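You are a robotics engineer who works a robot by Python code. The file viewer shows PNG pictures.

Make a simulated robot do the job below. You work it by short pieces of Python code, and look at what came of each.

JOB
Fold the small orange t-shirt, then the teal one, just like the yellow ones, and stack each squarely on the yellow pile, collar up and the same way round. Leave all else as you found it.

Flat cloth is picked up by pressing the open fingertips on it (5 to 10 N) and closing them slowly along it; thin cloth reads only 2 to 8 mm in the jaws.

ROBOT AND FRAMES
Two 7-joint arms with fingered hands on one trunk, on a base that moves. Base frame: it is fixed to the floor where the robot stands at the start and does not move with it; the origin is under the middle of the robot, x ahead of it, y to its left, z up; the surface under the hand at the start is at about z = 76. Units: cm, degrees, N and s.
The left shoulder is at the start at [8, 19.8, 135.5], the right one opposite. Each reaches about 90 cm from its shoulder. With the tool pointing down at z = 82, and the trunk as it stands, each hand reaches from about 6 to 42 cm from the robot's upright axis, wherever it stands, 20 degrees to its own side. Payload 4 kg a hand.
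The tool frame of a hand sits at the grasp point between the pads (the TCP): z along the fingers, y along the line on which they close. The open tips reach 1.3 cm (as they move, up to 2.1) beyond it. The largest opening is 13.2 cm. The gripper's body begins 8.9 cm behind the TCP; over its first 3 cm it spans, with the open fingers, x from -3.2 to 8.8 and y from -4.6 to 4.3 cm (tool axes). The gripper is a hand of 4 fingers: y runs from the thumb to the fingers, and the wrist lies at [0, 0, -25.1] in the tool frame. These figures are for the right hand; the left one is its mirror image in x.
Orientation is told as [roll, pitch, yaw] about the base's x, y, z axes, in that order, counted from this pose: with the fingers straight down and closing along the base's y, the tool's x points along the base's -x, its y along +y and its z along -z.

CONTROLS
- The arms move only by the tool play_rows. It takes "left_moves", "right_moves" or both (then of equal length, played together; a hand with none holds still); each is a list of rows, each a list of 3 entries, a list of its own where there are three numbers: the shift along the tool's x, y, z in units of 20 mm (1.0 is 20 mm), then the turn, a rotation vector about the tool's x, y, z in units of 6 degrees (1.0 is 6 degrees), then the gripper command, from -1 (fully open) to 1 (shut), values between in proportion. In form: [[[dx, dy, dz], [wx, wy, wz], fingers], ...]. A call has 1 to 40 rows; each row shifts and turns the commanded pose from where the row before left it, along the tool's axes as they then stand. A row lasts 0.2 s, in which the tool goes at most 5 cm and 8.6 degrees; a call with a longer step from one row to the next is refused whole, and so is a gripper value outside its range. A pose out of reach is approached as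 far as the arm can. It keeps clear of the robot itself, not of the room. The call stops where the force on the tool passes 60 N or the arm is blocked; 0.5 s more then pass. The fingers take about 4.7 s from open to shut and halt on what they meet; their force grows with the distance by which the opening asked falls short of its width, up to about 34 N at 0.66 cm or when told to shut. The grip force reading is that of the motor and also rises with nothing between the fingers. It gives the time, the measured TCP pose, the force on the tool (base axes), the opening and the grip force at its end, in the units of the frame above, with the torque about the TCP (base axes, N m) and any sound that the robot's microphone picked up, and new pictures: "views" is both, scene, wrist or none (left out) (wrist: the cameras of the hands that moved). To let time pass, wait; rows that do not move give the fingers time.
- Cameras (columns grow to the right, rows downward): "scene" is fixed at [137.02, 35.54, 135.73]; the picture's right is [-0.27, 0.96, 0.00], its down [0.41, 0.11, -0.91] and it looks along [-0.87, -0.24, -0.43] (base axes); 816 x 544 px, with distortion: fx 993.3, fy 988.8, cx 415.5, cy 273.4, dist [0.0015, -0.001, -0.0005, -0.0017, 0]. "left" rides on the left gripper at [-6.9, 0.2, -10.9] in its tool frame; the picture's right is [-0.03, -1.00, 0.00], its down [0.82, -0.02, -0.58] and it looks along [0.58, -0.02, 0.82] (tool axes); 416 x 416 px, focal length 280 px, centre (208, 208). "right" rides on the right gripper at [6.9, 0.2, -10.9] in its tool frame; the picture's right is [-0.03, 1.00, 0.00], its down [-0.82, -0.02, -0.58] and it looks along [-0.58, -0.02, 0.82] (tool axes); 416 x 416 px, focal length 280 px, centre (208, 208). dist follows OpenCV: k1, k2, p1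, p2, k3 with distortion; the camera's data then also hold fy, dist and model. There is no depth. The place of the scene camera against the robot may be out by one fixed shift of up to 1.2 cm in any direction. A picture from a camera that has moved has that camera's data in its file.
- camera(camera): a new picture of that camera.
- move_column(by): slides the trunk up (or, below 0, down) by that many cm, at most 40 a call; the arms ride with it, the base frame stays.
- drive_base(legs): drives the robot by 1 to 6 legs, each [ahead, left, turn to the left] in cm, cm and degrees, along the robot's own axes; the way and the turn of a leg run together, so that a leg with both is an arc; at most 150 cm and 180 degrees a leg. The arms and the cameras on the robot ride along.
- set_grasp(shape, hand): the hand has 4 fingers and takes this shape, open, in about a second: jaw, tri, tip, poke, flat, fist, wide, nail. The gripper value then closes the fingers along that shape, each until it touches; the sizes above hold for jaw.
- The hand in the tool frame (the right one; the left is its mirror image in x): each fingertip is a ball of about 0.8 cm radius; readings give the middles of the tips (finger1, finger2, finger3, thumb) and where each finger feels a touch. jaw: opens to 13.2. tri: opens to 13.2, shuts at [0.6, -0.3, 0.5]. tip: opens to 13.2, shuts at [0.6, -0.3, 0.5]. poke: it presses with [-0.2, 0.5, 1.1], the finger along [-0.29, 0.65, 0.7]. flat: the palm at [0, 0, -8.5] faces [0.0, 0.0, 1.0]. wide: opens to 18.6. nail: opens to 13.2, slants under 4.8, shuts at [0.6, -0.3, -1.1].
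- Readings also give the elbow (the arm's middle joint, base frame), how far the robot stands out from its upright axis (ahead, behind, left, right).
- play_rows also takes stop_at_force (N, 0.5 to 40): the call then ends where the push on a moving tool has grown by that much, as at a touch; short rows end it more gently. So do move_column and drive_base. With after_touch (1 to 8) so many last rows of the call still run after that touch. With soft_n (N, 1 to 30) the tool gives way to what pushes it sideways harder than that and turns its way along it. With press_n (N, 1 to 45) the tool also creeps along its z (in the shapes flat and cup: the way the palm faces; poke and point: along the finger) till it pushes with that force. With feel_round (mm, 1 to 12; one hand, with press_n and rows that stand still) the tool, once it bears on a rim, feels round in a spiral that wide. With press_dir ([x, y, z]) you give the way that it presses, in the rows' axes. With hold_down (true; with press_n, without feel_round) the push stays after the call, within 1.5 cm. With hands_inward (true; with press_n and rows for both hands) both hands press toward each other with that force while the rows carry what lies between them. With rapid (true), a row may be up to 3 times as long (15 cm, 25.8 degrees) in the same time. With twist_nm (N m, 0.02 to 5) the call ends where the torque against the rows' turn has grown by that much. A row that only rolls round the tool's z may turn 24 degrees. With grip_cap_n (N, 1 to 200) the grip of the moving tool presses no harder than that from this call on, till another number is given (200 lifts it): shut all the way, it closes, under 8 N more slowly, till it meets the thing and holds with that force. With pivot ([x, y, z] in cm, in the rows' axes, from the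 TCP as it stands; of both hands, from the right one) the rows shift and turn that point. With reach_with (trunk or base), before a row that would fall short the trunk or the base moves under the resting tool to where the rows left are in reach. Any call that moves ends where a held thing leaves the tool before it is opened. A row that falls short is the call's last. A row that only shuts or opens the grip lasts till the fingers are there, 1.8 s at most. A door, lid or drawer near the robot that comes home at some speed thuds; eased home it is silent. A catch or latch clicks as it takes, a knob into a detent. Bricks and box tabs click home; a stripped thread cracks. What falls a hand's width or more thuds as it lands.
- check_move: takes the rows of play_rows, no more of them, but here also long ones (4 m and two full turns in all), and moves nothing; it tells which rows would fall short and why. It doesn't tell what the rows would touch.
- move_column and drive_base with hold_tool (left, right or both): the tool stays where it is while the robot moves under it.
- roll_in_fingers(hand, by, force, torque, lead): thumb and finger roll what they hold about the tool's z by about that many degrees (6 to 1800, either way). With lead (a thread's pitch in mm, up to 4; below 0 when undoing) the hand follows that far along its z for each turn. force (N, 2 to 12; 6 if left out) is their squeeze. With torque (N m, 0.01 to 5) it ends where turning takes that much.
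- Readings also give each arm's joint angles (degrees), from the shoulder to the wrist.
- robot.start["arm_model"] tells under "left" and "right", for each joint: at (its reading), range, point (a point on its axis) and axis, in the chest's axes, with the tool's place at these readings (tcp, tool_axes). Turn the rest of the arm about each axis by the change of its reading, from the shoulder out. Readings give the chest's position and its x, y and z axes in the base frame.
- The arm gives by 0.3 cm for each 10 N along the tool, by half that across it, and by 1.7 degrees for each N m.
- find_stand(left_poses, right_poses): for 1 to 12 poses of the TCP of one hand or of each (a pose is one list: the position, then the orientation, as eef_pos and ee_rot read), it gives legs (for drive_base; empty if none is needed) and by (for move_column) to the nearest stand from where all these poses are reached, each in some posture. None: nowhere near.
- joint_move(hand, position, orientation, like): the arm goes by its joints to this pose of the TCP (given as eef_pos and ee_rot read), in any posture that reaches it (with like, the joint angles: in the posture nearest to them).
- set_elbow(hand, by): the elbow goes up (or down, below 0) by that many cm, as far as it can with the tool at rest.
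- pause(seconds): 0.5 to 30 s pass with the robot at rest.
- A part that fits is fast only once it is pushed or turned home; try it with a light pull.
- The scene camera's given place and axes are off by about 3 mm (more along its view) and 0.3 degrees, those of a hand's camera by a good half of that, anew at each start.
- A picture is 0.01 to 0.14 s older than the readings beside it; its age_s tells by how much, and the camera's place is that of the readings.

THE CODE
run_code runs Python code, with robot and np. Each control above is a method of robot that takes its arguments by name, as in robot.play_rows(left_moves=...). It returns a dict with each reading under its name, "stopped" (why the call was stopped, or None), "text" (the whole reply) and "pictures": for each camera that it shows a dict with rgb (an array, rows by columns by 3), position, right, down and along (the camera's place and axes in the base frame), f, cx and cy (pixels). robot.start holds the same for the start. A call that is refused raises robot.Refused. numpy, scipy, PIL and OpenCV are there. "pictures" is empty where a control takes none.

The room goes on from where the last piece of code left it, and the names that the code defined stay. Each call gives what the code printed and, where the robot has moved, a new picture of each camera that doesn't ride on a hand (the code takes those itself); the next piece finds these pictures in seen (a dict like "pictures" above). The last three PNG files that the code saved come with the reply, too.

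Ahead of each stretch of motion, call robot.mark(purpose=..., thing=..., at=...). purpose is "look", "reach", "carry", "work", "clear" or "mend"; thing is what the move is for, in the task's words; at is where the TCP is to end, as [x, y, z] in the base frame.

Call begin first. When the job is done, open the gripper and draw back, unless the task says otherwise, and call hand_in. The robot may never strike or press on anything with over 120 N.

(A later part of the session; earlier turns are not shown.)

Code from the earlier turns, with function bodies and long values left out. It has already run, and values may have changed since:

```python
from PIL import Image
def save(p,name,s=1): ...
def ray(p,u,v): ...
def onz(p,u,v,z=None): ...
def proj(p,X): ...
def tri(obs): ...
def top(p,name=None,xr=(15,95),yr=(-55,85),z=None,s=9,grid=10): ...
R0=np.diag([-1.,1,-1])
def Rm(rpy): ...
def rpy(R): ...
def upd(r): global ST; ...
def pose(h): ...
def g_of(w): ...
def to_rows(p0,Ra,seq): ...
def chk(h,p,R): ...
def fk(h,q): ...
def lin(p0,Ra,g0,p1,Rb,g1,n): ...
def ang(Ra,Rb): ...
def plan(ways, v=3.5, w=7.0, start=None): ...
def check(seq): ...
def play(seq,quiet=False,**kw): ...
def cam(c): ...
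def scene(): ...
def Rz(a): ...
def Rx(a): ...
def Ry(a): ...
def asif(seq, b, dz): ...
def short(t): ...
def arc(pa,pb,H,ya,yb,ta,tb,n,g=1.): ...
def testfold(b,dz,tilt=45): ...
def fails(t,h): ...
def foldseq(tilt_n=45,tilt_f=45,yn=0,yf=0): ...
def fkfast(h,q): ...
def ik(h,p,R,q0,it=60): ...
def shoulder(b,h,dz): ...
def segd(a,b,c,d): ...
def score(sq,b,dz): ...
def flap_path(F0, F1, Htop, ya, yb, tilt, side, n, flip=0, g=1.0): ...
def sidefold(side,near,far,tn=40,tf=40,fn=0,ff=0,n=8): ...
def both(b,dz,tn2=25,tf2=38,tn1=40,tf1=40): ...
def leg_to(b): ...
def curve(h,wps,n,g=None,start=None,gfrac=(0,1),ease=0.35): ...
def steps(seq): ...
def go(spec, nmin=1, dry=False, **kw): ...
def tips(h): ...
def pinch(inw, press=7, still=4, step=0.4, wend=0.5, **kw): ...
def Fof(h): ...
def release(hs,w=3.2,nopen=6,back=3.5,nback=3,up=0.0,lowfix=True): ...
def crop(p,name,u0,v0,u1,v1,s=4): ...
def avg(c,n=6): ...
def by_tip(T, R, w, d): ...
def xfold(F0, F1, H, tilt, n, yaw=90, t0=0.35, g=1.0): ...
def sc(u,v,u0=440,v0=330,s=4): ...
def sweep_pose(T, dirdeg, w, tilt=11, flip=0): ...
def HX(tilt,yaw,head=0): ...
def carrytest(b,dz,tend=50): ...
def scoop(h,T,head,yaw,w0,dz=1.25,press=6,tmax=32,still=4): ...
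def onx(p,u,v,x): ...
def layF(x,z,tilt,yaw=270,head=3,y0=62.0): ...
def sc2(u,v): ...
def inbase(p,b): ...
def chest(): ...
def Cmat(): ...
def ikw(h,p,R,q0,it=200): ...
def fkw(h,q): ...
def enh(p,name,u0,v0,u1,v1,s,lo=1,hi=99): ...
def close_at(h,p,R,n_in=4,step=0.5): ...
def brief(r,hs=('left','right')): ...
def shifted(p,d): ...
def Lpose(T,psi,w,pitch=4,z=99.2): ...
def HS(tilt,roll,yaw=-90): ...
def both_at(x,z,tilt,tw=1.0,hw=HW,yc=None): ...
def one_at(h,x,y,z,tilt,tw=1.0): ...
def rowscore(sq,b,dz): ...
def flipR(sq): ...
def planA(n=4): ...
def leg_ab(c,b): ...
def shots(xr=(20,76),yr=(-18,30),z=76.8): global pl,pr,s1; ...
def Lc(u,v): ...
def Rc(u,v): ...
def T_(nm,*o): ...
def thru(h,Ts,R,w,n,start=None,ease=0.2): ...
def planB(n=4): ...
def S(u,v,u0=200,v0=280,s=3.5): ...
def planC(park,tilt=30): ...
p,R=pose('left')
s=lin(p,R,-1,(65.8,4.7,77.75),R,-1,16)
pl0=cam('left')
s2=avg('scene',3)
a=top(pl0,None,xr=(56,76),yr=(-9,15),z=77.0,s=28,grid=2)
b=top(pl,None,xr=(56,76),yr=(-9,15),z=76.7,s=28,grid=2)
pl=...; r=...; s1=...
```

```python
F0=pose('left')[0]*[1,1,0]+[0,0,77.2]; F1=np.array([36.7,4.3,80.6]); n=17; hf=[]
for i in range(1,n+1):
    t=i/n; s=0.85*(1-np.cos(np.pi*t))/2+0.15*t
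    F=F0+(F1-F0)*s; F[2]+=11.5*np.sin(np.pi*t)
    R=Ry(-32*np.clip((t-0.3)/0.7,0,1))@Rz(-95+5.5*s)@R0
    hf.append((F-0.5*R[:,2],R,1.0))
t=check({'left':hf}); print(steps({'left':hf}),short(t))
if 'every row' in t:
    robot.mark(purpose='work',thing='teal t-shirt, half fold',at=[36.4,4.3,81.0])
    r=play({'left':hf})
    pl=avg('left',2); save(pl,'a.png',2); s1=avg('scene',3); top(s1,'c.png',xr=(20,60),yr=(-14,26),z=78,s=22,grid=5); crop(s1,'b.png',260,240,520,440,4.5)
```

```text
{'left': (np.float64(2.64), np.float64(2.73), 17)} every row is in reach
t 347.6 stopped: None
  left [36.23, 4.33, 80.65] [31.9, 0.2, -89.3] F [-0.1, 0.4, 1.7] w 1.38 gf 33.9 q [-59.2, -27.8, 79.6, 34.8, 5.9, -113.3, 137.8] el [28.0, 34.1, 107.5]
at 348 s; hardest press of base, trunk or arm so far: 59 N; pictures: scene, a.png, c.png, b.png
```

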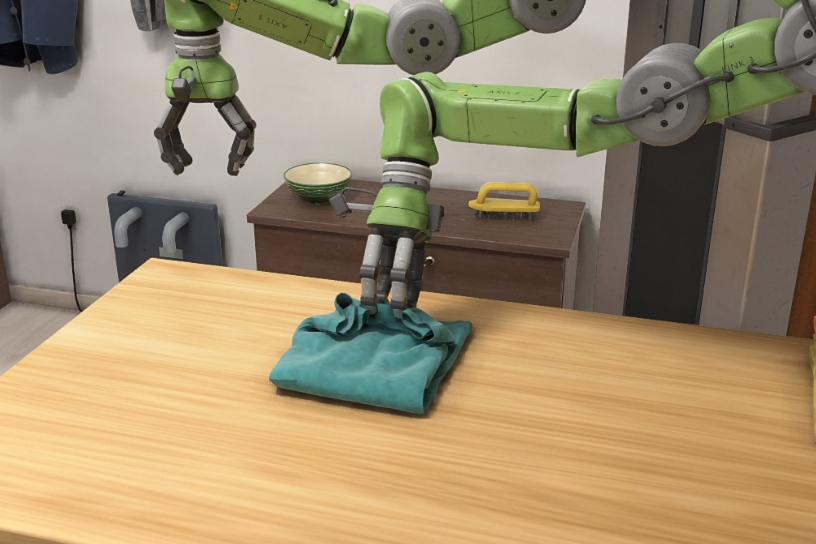

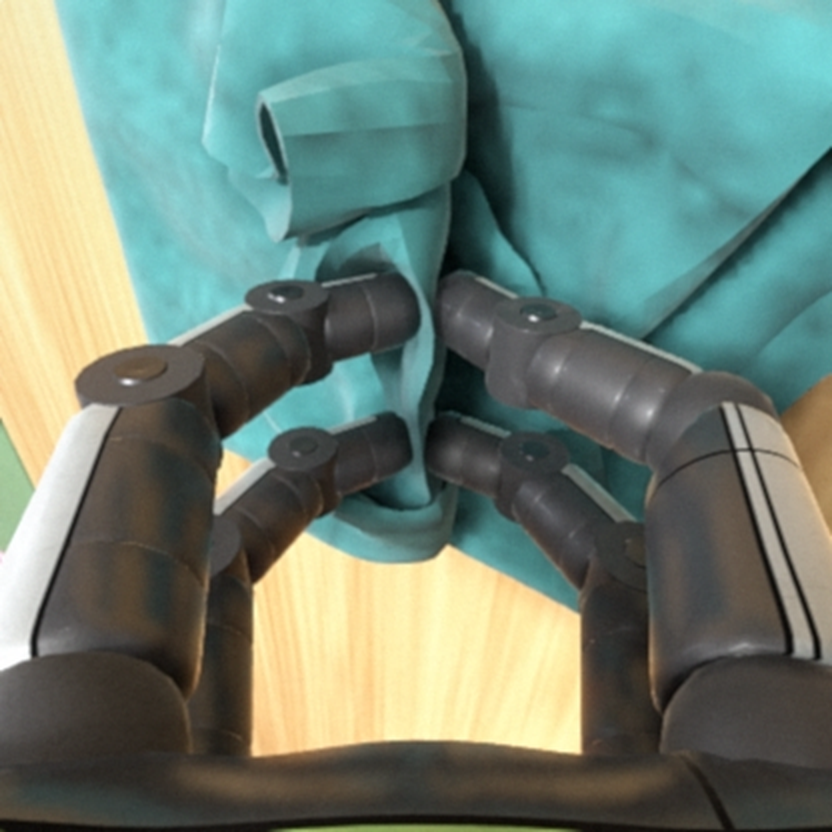

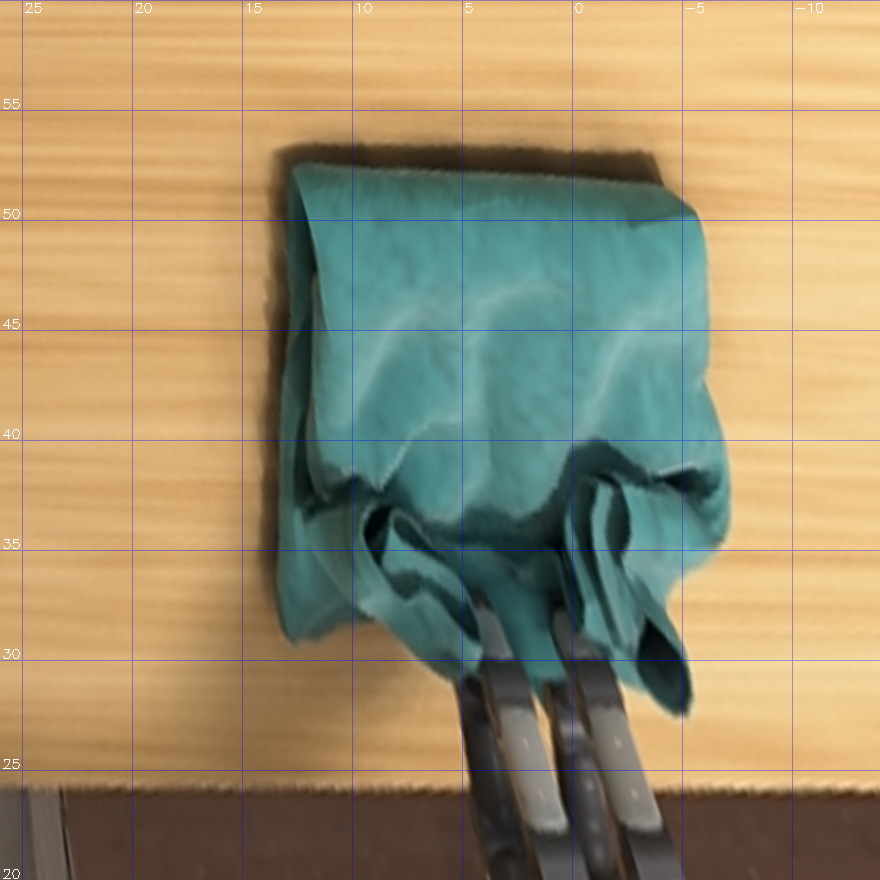

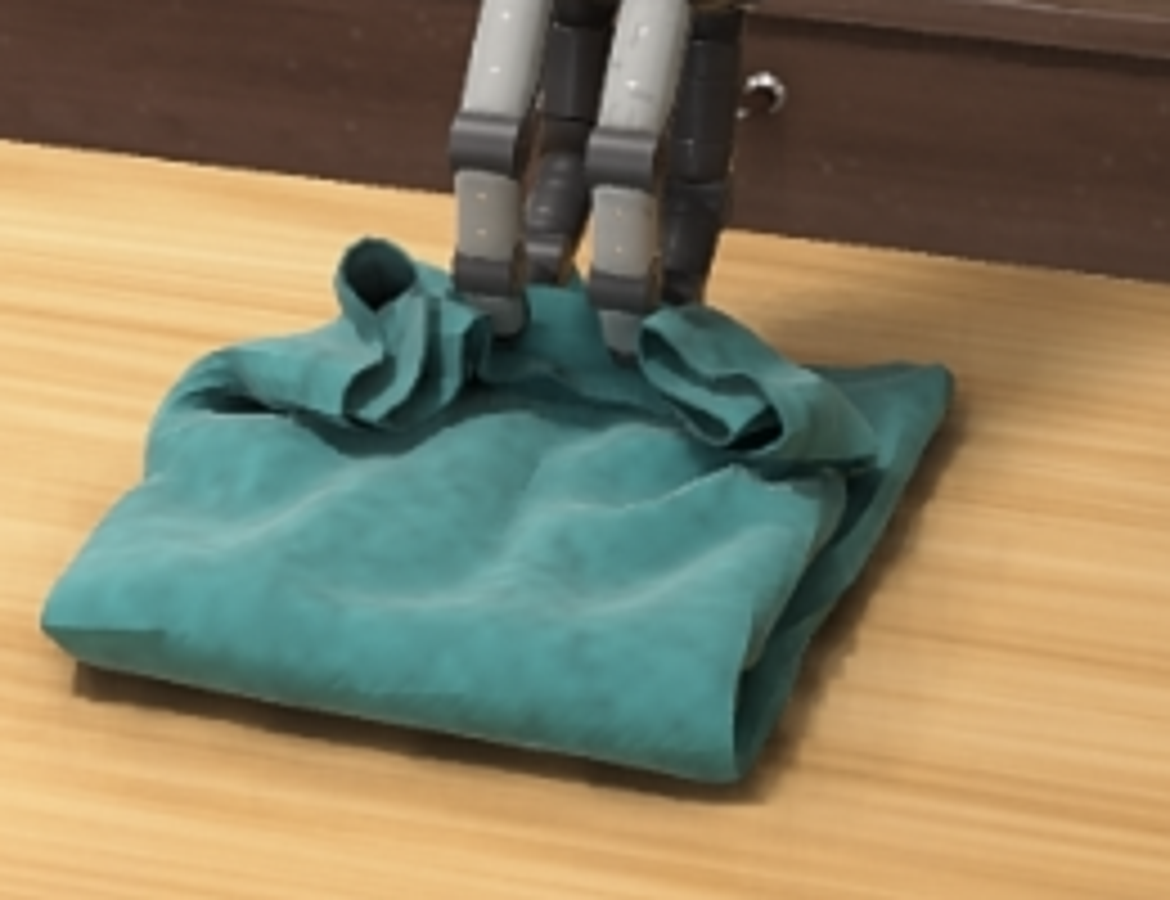

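```python
def S(u,v,u0=260,v0=240,s=4.5): return (s1,u0+u/s,v0+v/s)
T_('R tube',S(375,272),Lc(272,135)); T_('R corner',S(350,422),Lc(203,143)); T_('L flap',S(645,338),Lc(322,522))
p,R=pose('left'); yv=R[:,1]*np.sign(R[2,1]); s=[]
for i in range(1,7):
    wi=1.0+3.0*i/6; s.append((p+yv*0.9*i/6,R,g_of(wi)))
s+=curve('left',[((35.2,4.3,84.5),Ry(-24)@Rm((0,0,-92))),((39,4.3,86.5),Ry(-10)@Rm((0,0,-130))),((44.3,4.4,84.5),(0,0,-180))],15,g=g_of(8.0),start=s[-1],ease=0.2)
sq={'left':s}; t=check(sq); print(steps(sq),short(t))
if 'every row' in t:
    robot.mark(purpose='work',thing='teal t-shirt, smooth the hem',at=[44.3,4.4,80.5])
    r=play(sq)
    pl=avg('left',2); save(pl,'a.png',2); s1=avg('scene',3); top(s1,'c.png',xr=(20,60),yr=(-14,26),z=79,s=22,grid=5); crop(s1,'b.png',260,240,520,440,4.5)
    print(tips('left').round(1))
```

```text
R tube [38.1 -1.  82.5] [0.05 0.05]
R corner [42.4 -0.1 80.4] [0.11 0.11]
L flap [38.   7.2 82.2] [0.9 0.9]
{'left': (np.float64(3.04), np.float64(7.35), 21)} every row is in reach
t 353.1 stopped: None
  left [44.33, 4.38, 84.44] [0.1, -0.1, 179.8] F [-1.2, -0.2, 0.6] w 7.95 gf 0.0 q [-27.4, -22.6, 76.6, 47.5, 45.0, -126.6, 22.6] el [32.8, 33.0, 107.1]
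[[42.5 -0.3 83.8]
 [46.  -0.5 83.8]
 [46.1  9.1 83.8]
 [42.5  9.2 83.9]]
at 353 s; hardest press of base, trunk or arm so far: 59 N; pictures: scene, a.png, c.png, b.png
```

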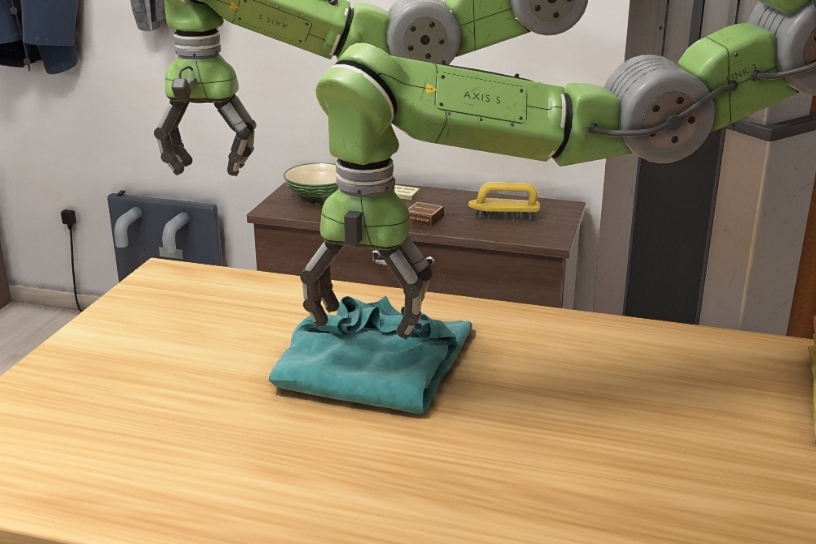

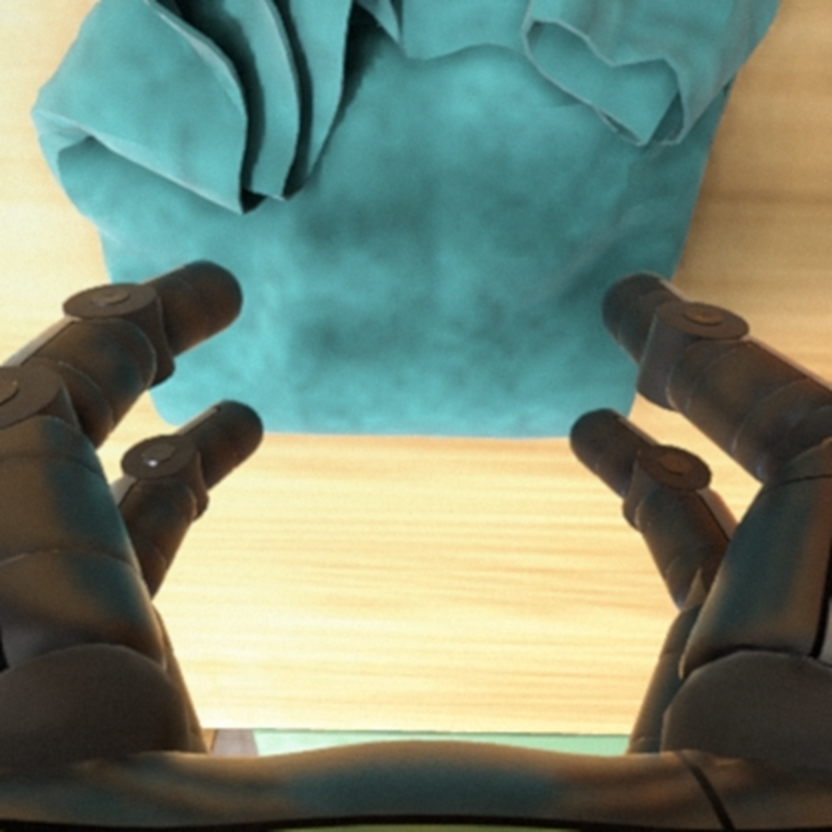

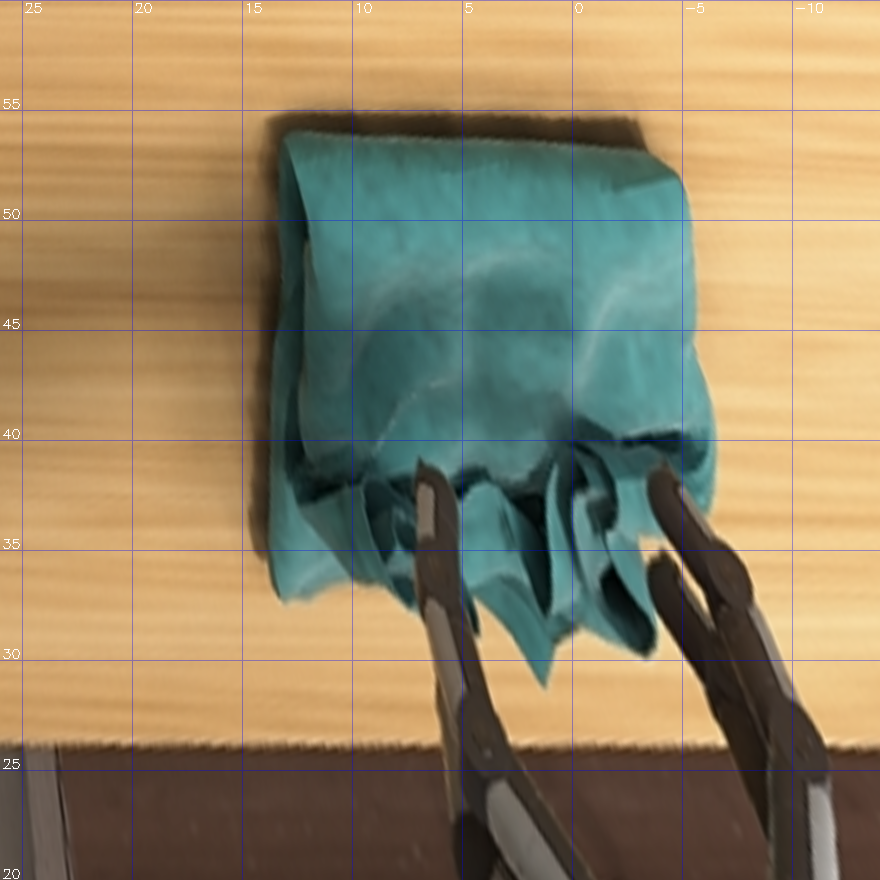

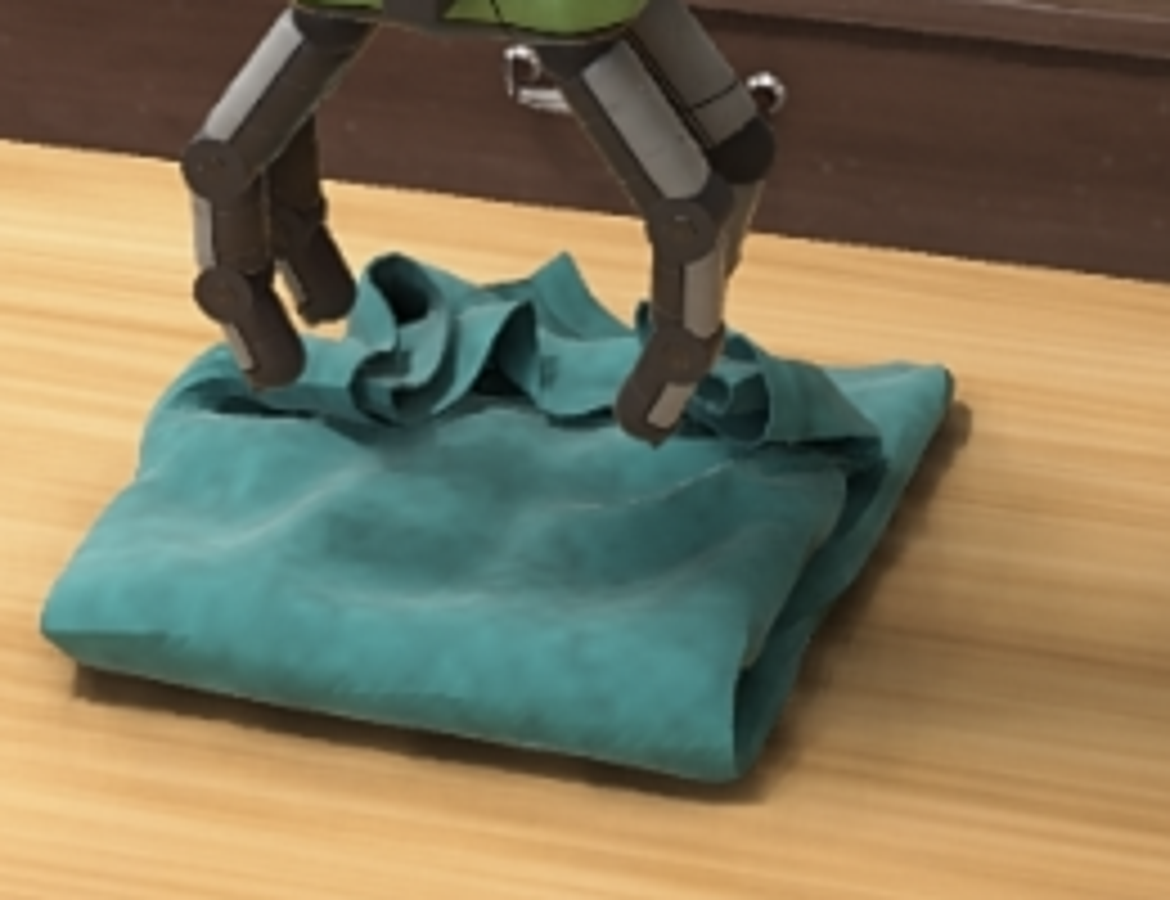

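```python
T_('R tip',S(360,415),Lc(242,210)); T_('R tip2',S(400,424),Lc(285,198)); T_('L tip',S(762,440),Lc(678,143)); T_('mid',S(548,415),Lc(410,58))
Rv=Rm((0,0,-172)); Re=Rm((0,0,-180))
def lead(x,z,R=Rv,y=4.6): return (np.array([x+1.1,y,z+0.5]),R)   # x: the leading tip on the right side
s=curve('left',[lead(44.1,82),lead(43.9,79.6)],5)
s+=curve('left',[lead(42.3,79.65),lead(41.3,81.3),lead(39.7,83.0),lead(37.5,83.7)],9,start=s[-1],ease=0.05)
s2=curve('left',[lead(35.2,82.7),lead(33.2,81.0),lead(31,80.0,Re,4.4),lead(28,79.7,Re,4.4)],11,start=s[-1],ease=0.05)
s+=[(p,R,(g if i<2 else -1.)) for i,(p,R,g) in enumerate(s2)]
s+=curve('left',[((28.6,4.4,83),None),((34,4.4,87),(0,0,-160))],5,start=s[-1],ease=0.1)
sq={'left':s}; t=check(sq); print(steps(sq),short(t))
if 'every row' in t:
    robot.mark(purpose='work',thing='teal t-shirt, smooth the hem',at=[29.1,4.4,80.2])
    r=play(sq)
    pl=avg('left',2); save(pl,'a.png',2); s1=avg('scene',3); top(s1,'c.png',xr=(20,60),yr=(-14,26),z=78.5,s=22,grid=5); crop(s1,'b.png',260,240,520,440,4.5)
```

```text
R tip [41.6 -0.3 80.1] [0.03 0.03]
R tip2 [41.4  0.8 79.9] [0.02 0.02]
L tip [39.9 10.4 80.2] [0.31 0.31]
mid [38.2  3.9 79. ] [0.13 0.13]
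{'left': (np.float64(2.74), np.float64(5.28), 30)} every row is in reach
t 359.6 stopped: None
  left [34.04, 4.41, 87.04] [0.1, -0.1, -159.9] F [-1.4, -0.4, -1.3] w 13.17 gf 0.0 q [-42.2, -33.9, 90.5, 45.5, 45.5, -127.5, 58.3] el [30.1, 35.0, 109.4]
at 360 s; hardest press of base, trunk or arm so far: 59 N; pictures: scene, a.png, c.png, b.png
```

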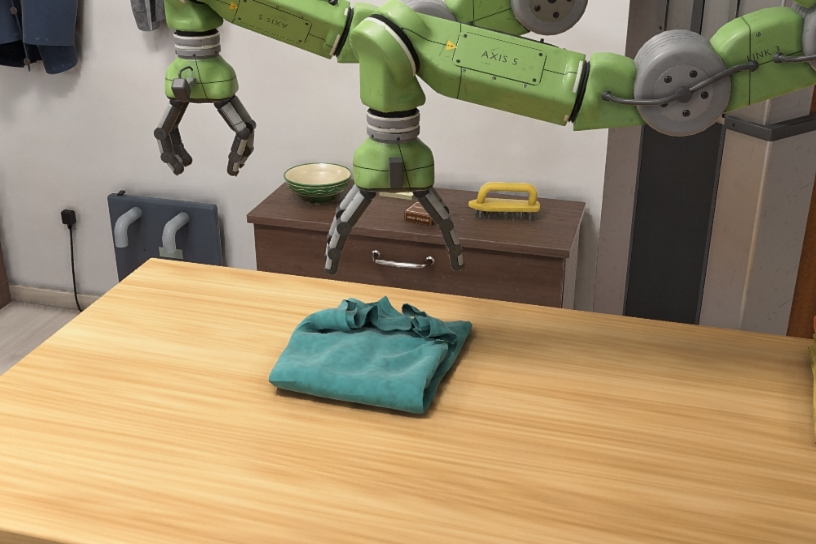

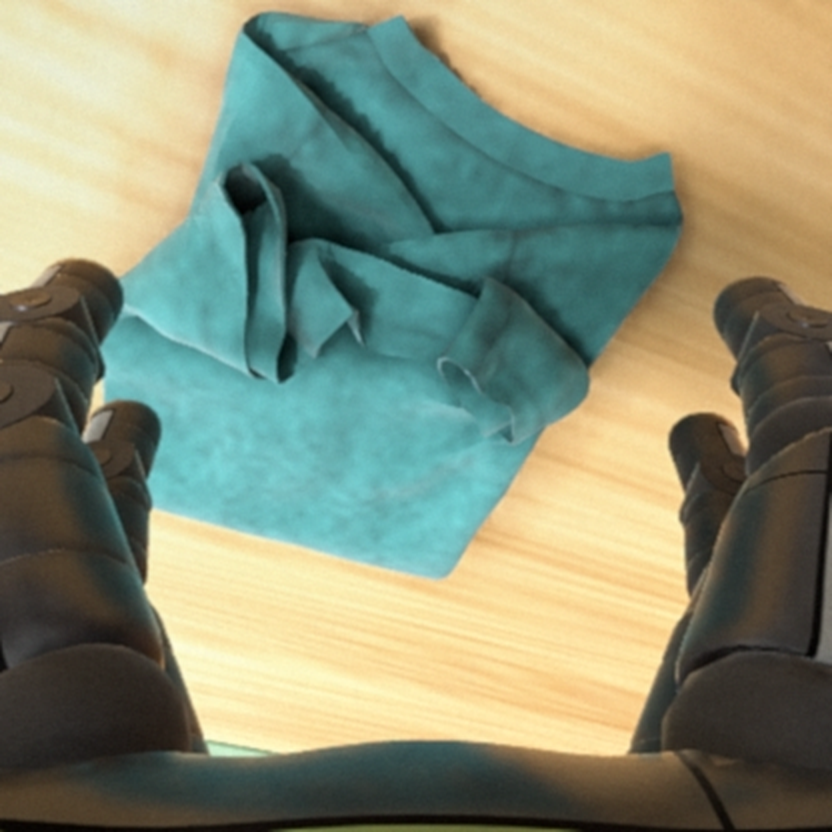

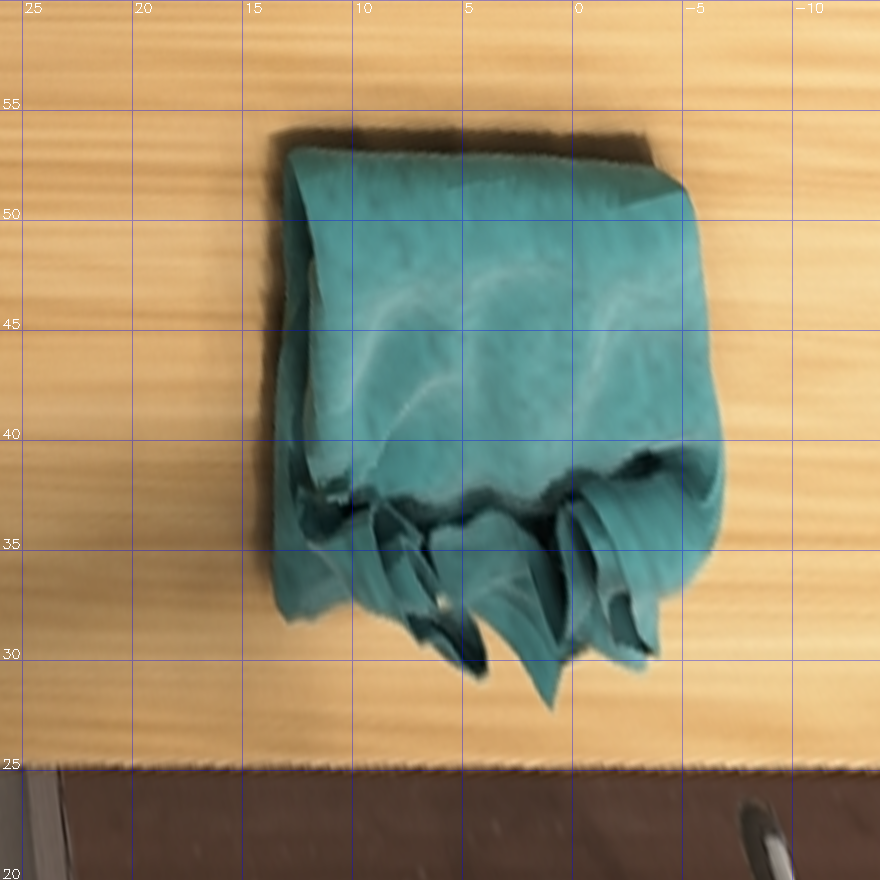

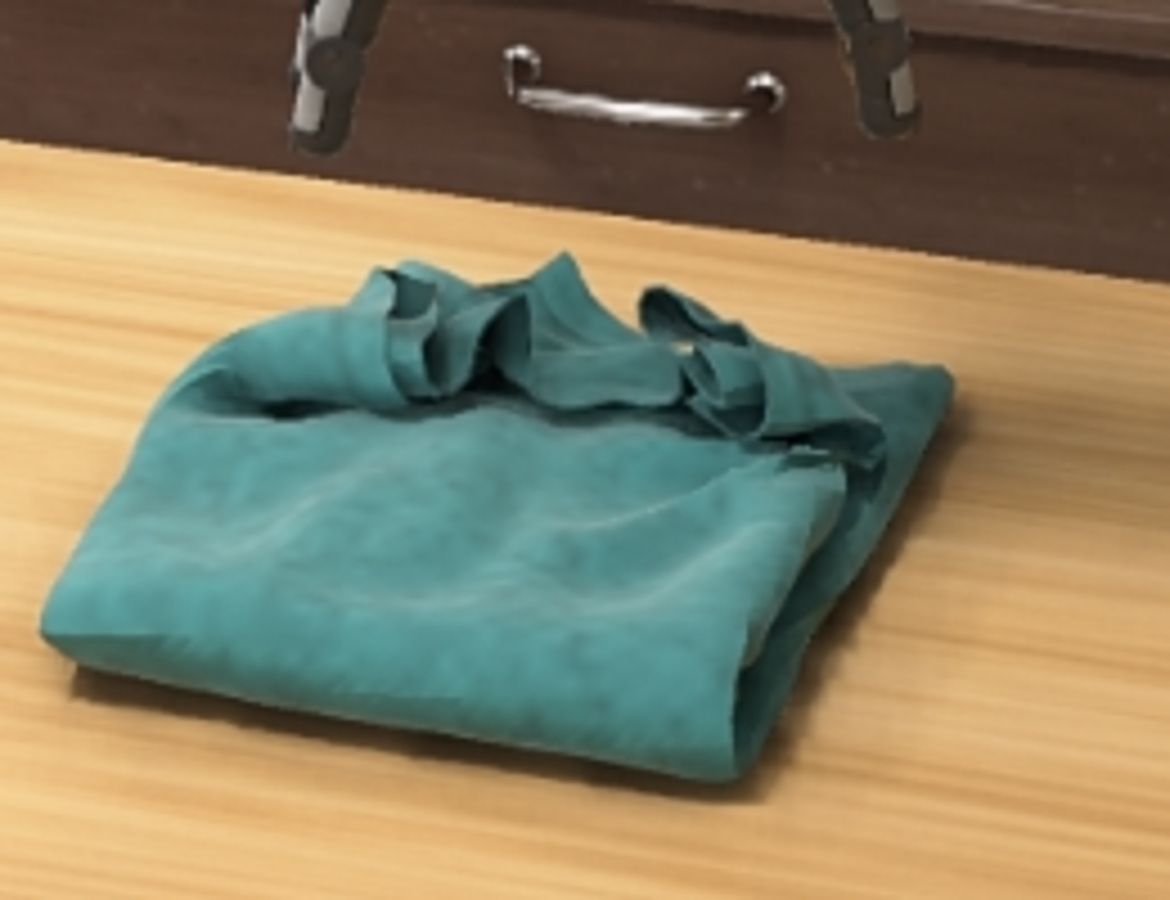

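```python
T_('R tip',S(400,403),Lc(250,372)); T_('R tip2',S(440,398),Lc(285,380)); T_('R tube',S(385,270),Lc(245,165)); T_('L tip',S(760,438),Lc(515,442)); T_('L tube',S(655,288),Lc(445,358)); T_('mid',S(555,405),Lc(365,347))
T_('collar R',S(565,252),Lc(402,16)); T_('sh R',S(405,262),Lc(255,14)); T_('sh L',S(945,368),Lc(682,205))
top(pl,'b.png',xr=(24,54),yr=(-10,20),z=79.5,s=30,grid=2)
```

```text
R tip [39.9  0.1 79.7] [0.13 0.13]
R tip2 [39.7  1.3 79.9] [0. 0.]
R tube [33.  -2.1 79.8] [0.47 0.47]
L tip [39.3 10.3 79.9] [0.43 0.43]
L tube [35.7  6.  81.8] [0.02 0.02]
mid [37.8  3.8 79. ] [0.04 0.04]
collar R [27.7  1.2 78.4] [0.21 0.21]
sh R [29.3 -2.9 78.2] [0.4 0.4]
sh L [29.2 12.6 77. ] [0.09 0.09]
at 360 s; hardest press of base, trunk or arm so far: 59 N; pictures: b.png
```

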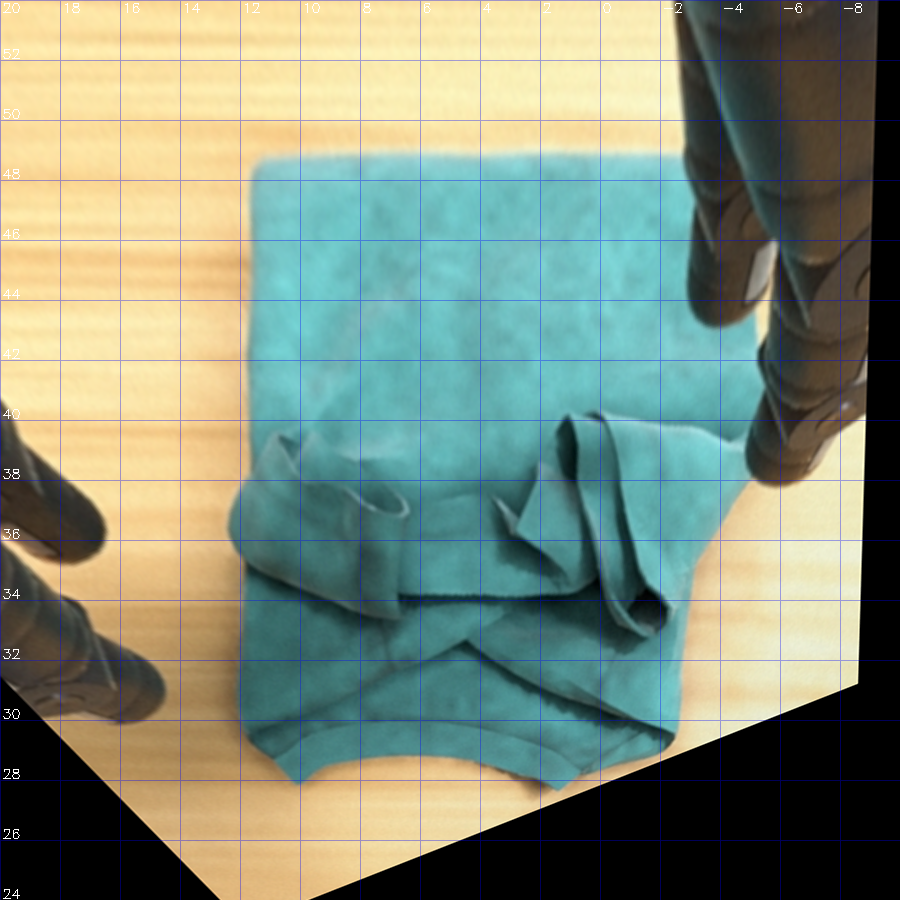

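```python
w=7.0
def SP(x,y,z,hd,tl=12): return sweep_pose((x,y,z),hd,w,tl)
s=curve('left',[SP(41.6,8.2,84.0,165),SP(41.5,8.3,81,168),SP(41.4,8.3,79.2,168)],14,g=g_of(w),gfrac=(0,0.8))
s+=curve('left',[SP(38.5,8.9,79.2,168),SP(34.5,9.7,79.5,168),SP(29.8,10.7,79.0,168)],13,start=s[-1],ease=0.05)
s+=curve('left',[SP(29.5,10.7,82.5,170),SP(35,6,86,188),SP(42.0,1.0,84,200)],9,start=s[-1],ease=0.15)
sq={'left':s}; t=check(sq); print(steps(sq),short(t))
ext=s[-1:]+[(*SP(42.2,0.9,79.2,202),g_of(w)),(*SP(36,-1.6,79.4,202),g_of(w)),(*SP(31,-3.6,79.0,202),g_of(w))]
print(short(check({'left':ext})))
if 'every row' in t:
    robot.mark(purpose='mend',thing='teal t-shirt, curled hem',at=SP(29.8,10.7,79.0,168)[0].round(1).tolist())
    r=play(sq)
    pl=avg('left',2); save(pl,'a.png',2); s1=avg('scene',3); top(s1,'c.png',xr=(20,60),yr=(-14,26),z=78.5,s=22,grid=5); crop(s1,'b.png',260,240,520,440,4.5)
```

```text
{'left': (np.float64(2.9), np.float64(5.52), 36)} every row is in reach
every row is in reach
t 367.3 stopped: None
  left [38.09, -0.38, 85.37] [-11.7, -0.1, -70.0] F [-1.1, -0.3, -1.9] w 6.96 gf 0.0 q [-30.8, -18.4, 84.0, 31.5, 52.0, -118.8, 133.0] el [33.0, 30.7, 109.9]
at 367 s; hardest press of base, trunk or arm so far: 59 N; pictures: scene, a.png, c.png, b.png
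```

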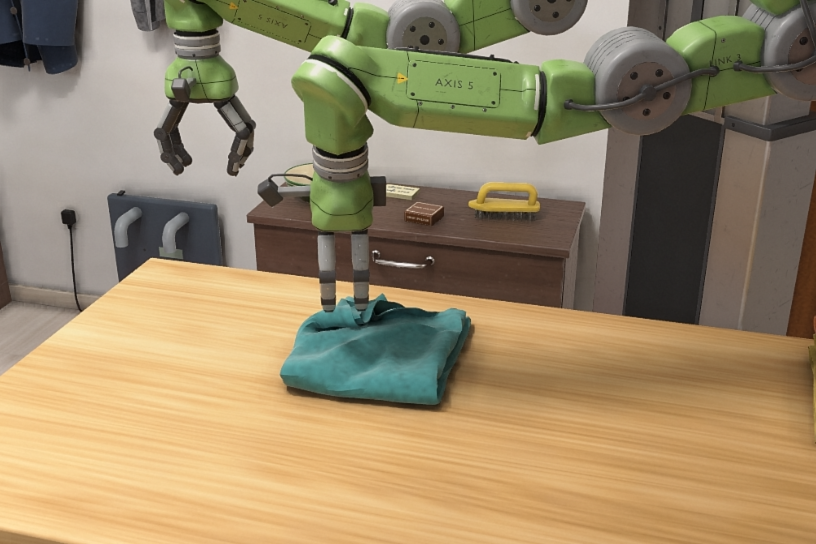

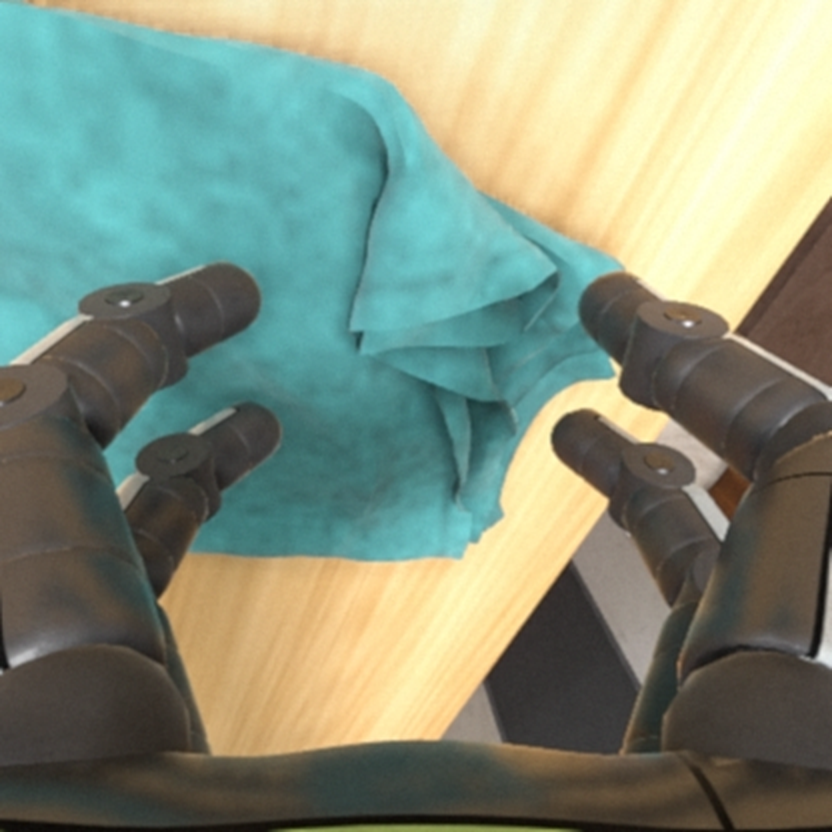

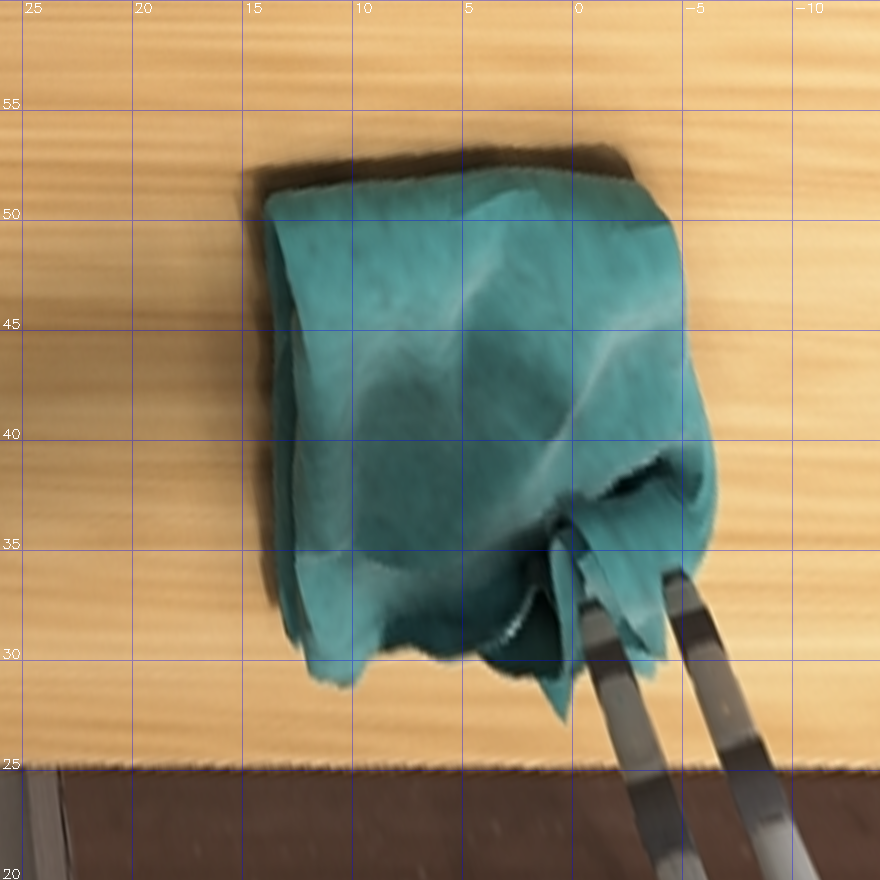

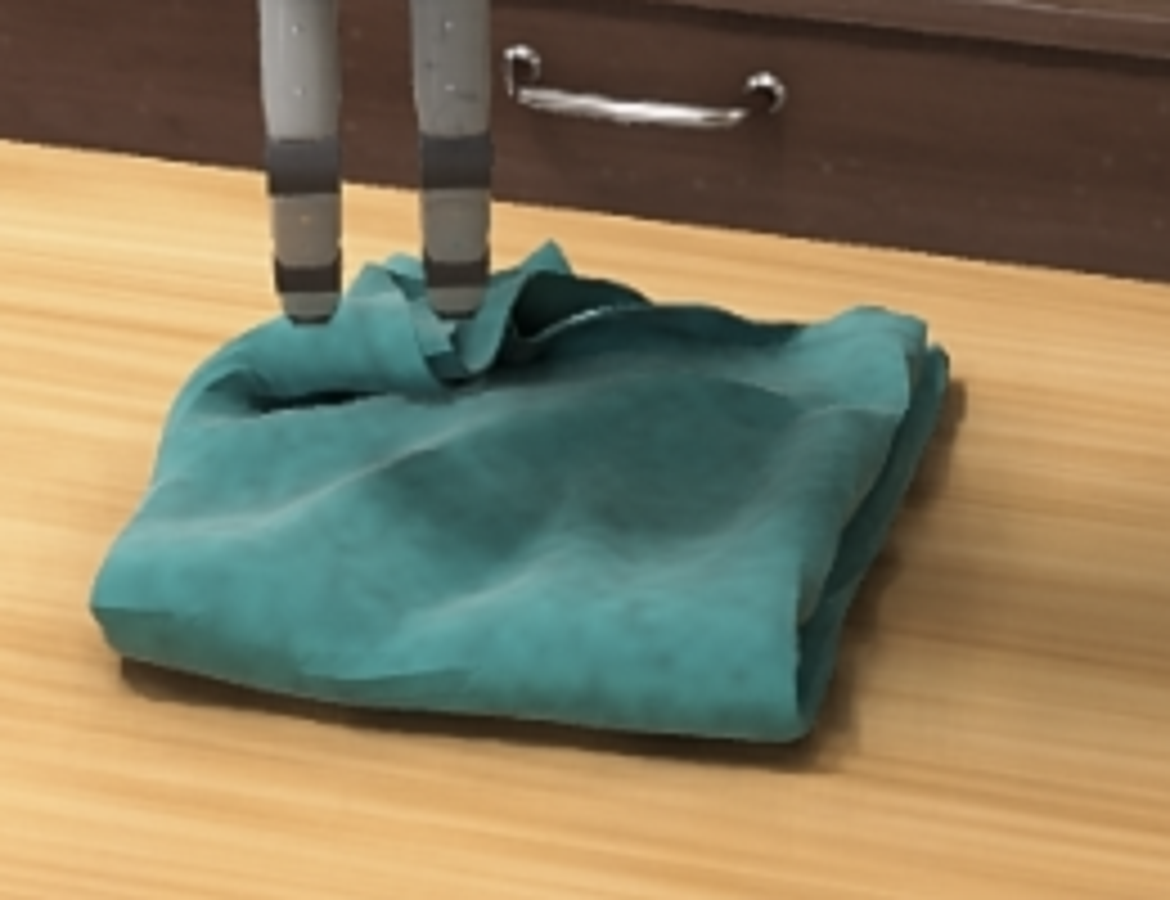

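```python
X,e=tri([S(440,380),Lc(351,330)]); print(X.round(1),e); T_('tip2',S(470,378),Lc(360,352))
x0,y0=X[0]+2.2,X[1]+0.4
hd=196
s=curve('left',[SP(x0,y0,81,hd),SP(x0,y0,79.2,hd)],5)
dd=Rz(hd)@np.array([1.,0,0])
s+=curve('left',[SP(x0+dd[0]*3,y0+dd[1]*3,79.25,hd),SP(x0+dd[0]*7,y0+dd[1]*7,79.6,hd),SP(x0+dd[0]*11.8,y0+dd[1]*11.8,79.1,hd)],13,start=s[-1],ease=0.05)
pe=s[-1][0]
s+=curve('left',[(pe+[0,0,3.5],None),((36,2,87),Ry(10)@Rm((0,0,-82))),((45,4.3,85.5),Ry(12)@Rm((0,0,-90)))],10,g=g_of(4.6),start=s[-1],ease=0.15,gfrac=(0.25,1))
sq={'left':s}; t=check(sq); print(steps(sq),short(t))
if 'every row' in t and 37<X[0]<41 and -1.5<X[1]<2.5:
    robot.mark(purpose='mend',thing='teal t-shirt, curled hem',at=pe.round(1).tolist())
    r=play(sq)
    pl=avg('left',2); save(pl,'a.png',2); s1=avg('scene',3); top(s1,'c.png',xr=(20,60),yr=(-14,26),z=78.5,s=22,grid=5); crop(s1,'b.png',260,240,520,440,4.5)
```

```text
[38.5  1.  79.8] [0.10561288207012719, 0.10561288207013728]
tip2 [38.   1.7 79.7] [0.14 0.14]
{'left': (np.float64(3.49), np.float64(2.22), 28)} every row is in reach
t 373.4 stopped: None
  left [45.07, 4.25, 85.42] [-12.3, -0.1, -90.2] F [-1.6, -2.2, -0.5] w 4.53 gf 0.0 q [-20.0, -17.3, 84.9, 27.7, 55.5, -126.1, 106.3] el [35.2, 31.2, 110.9]
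at 373 s; hardest press of base, trunk or arm so far: 59 N; pictures: scene, a.png, c.png, b.png
```

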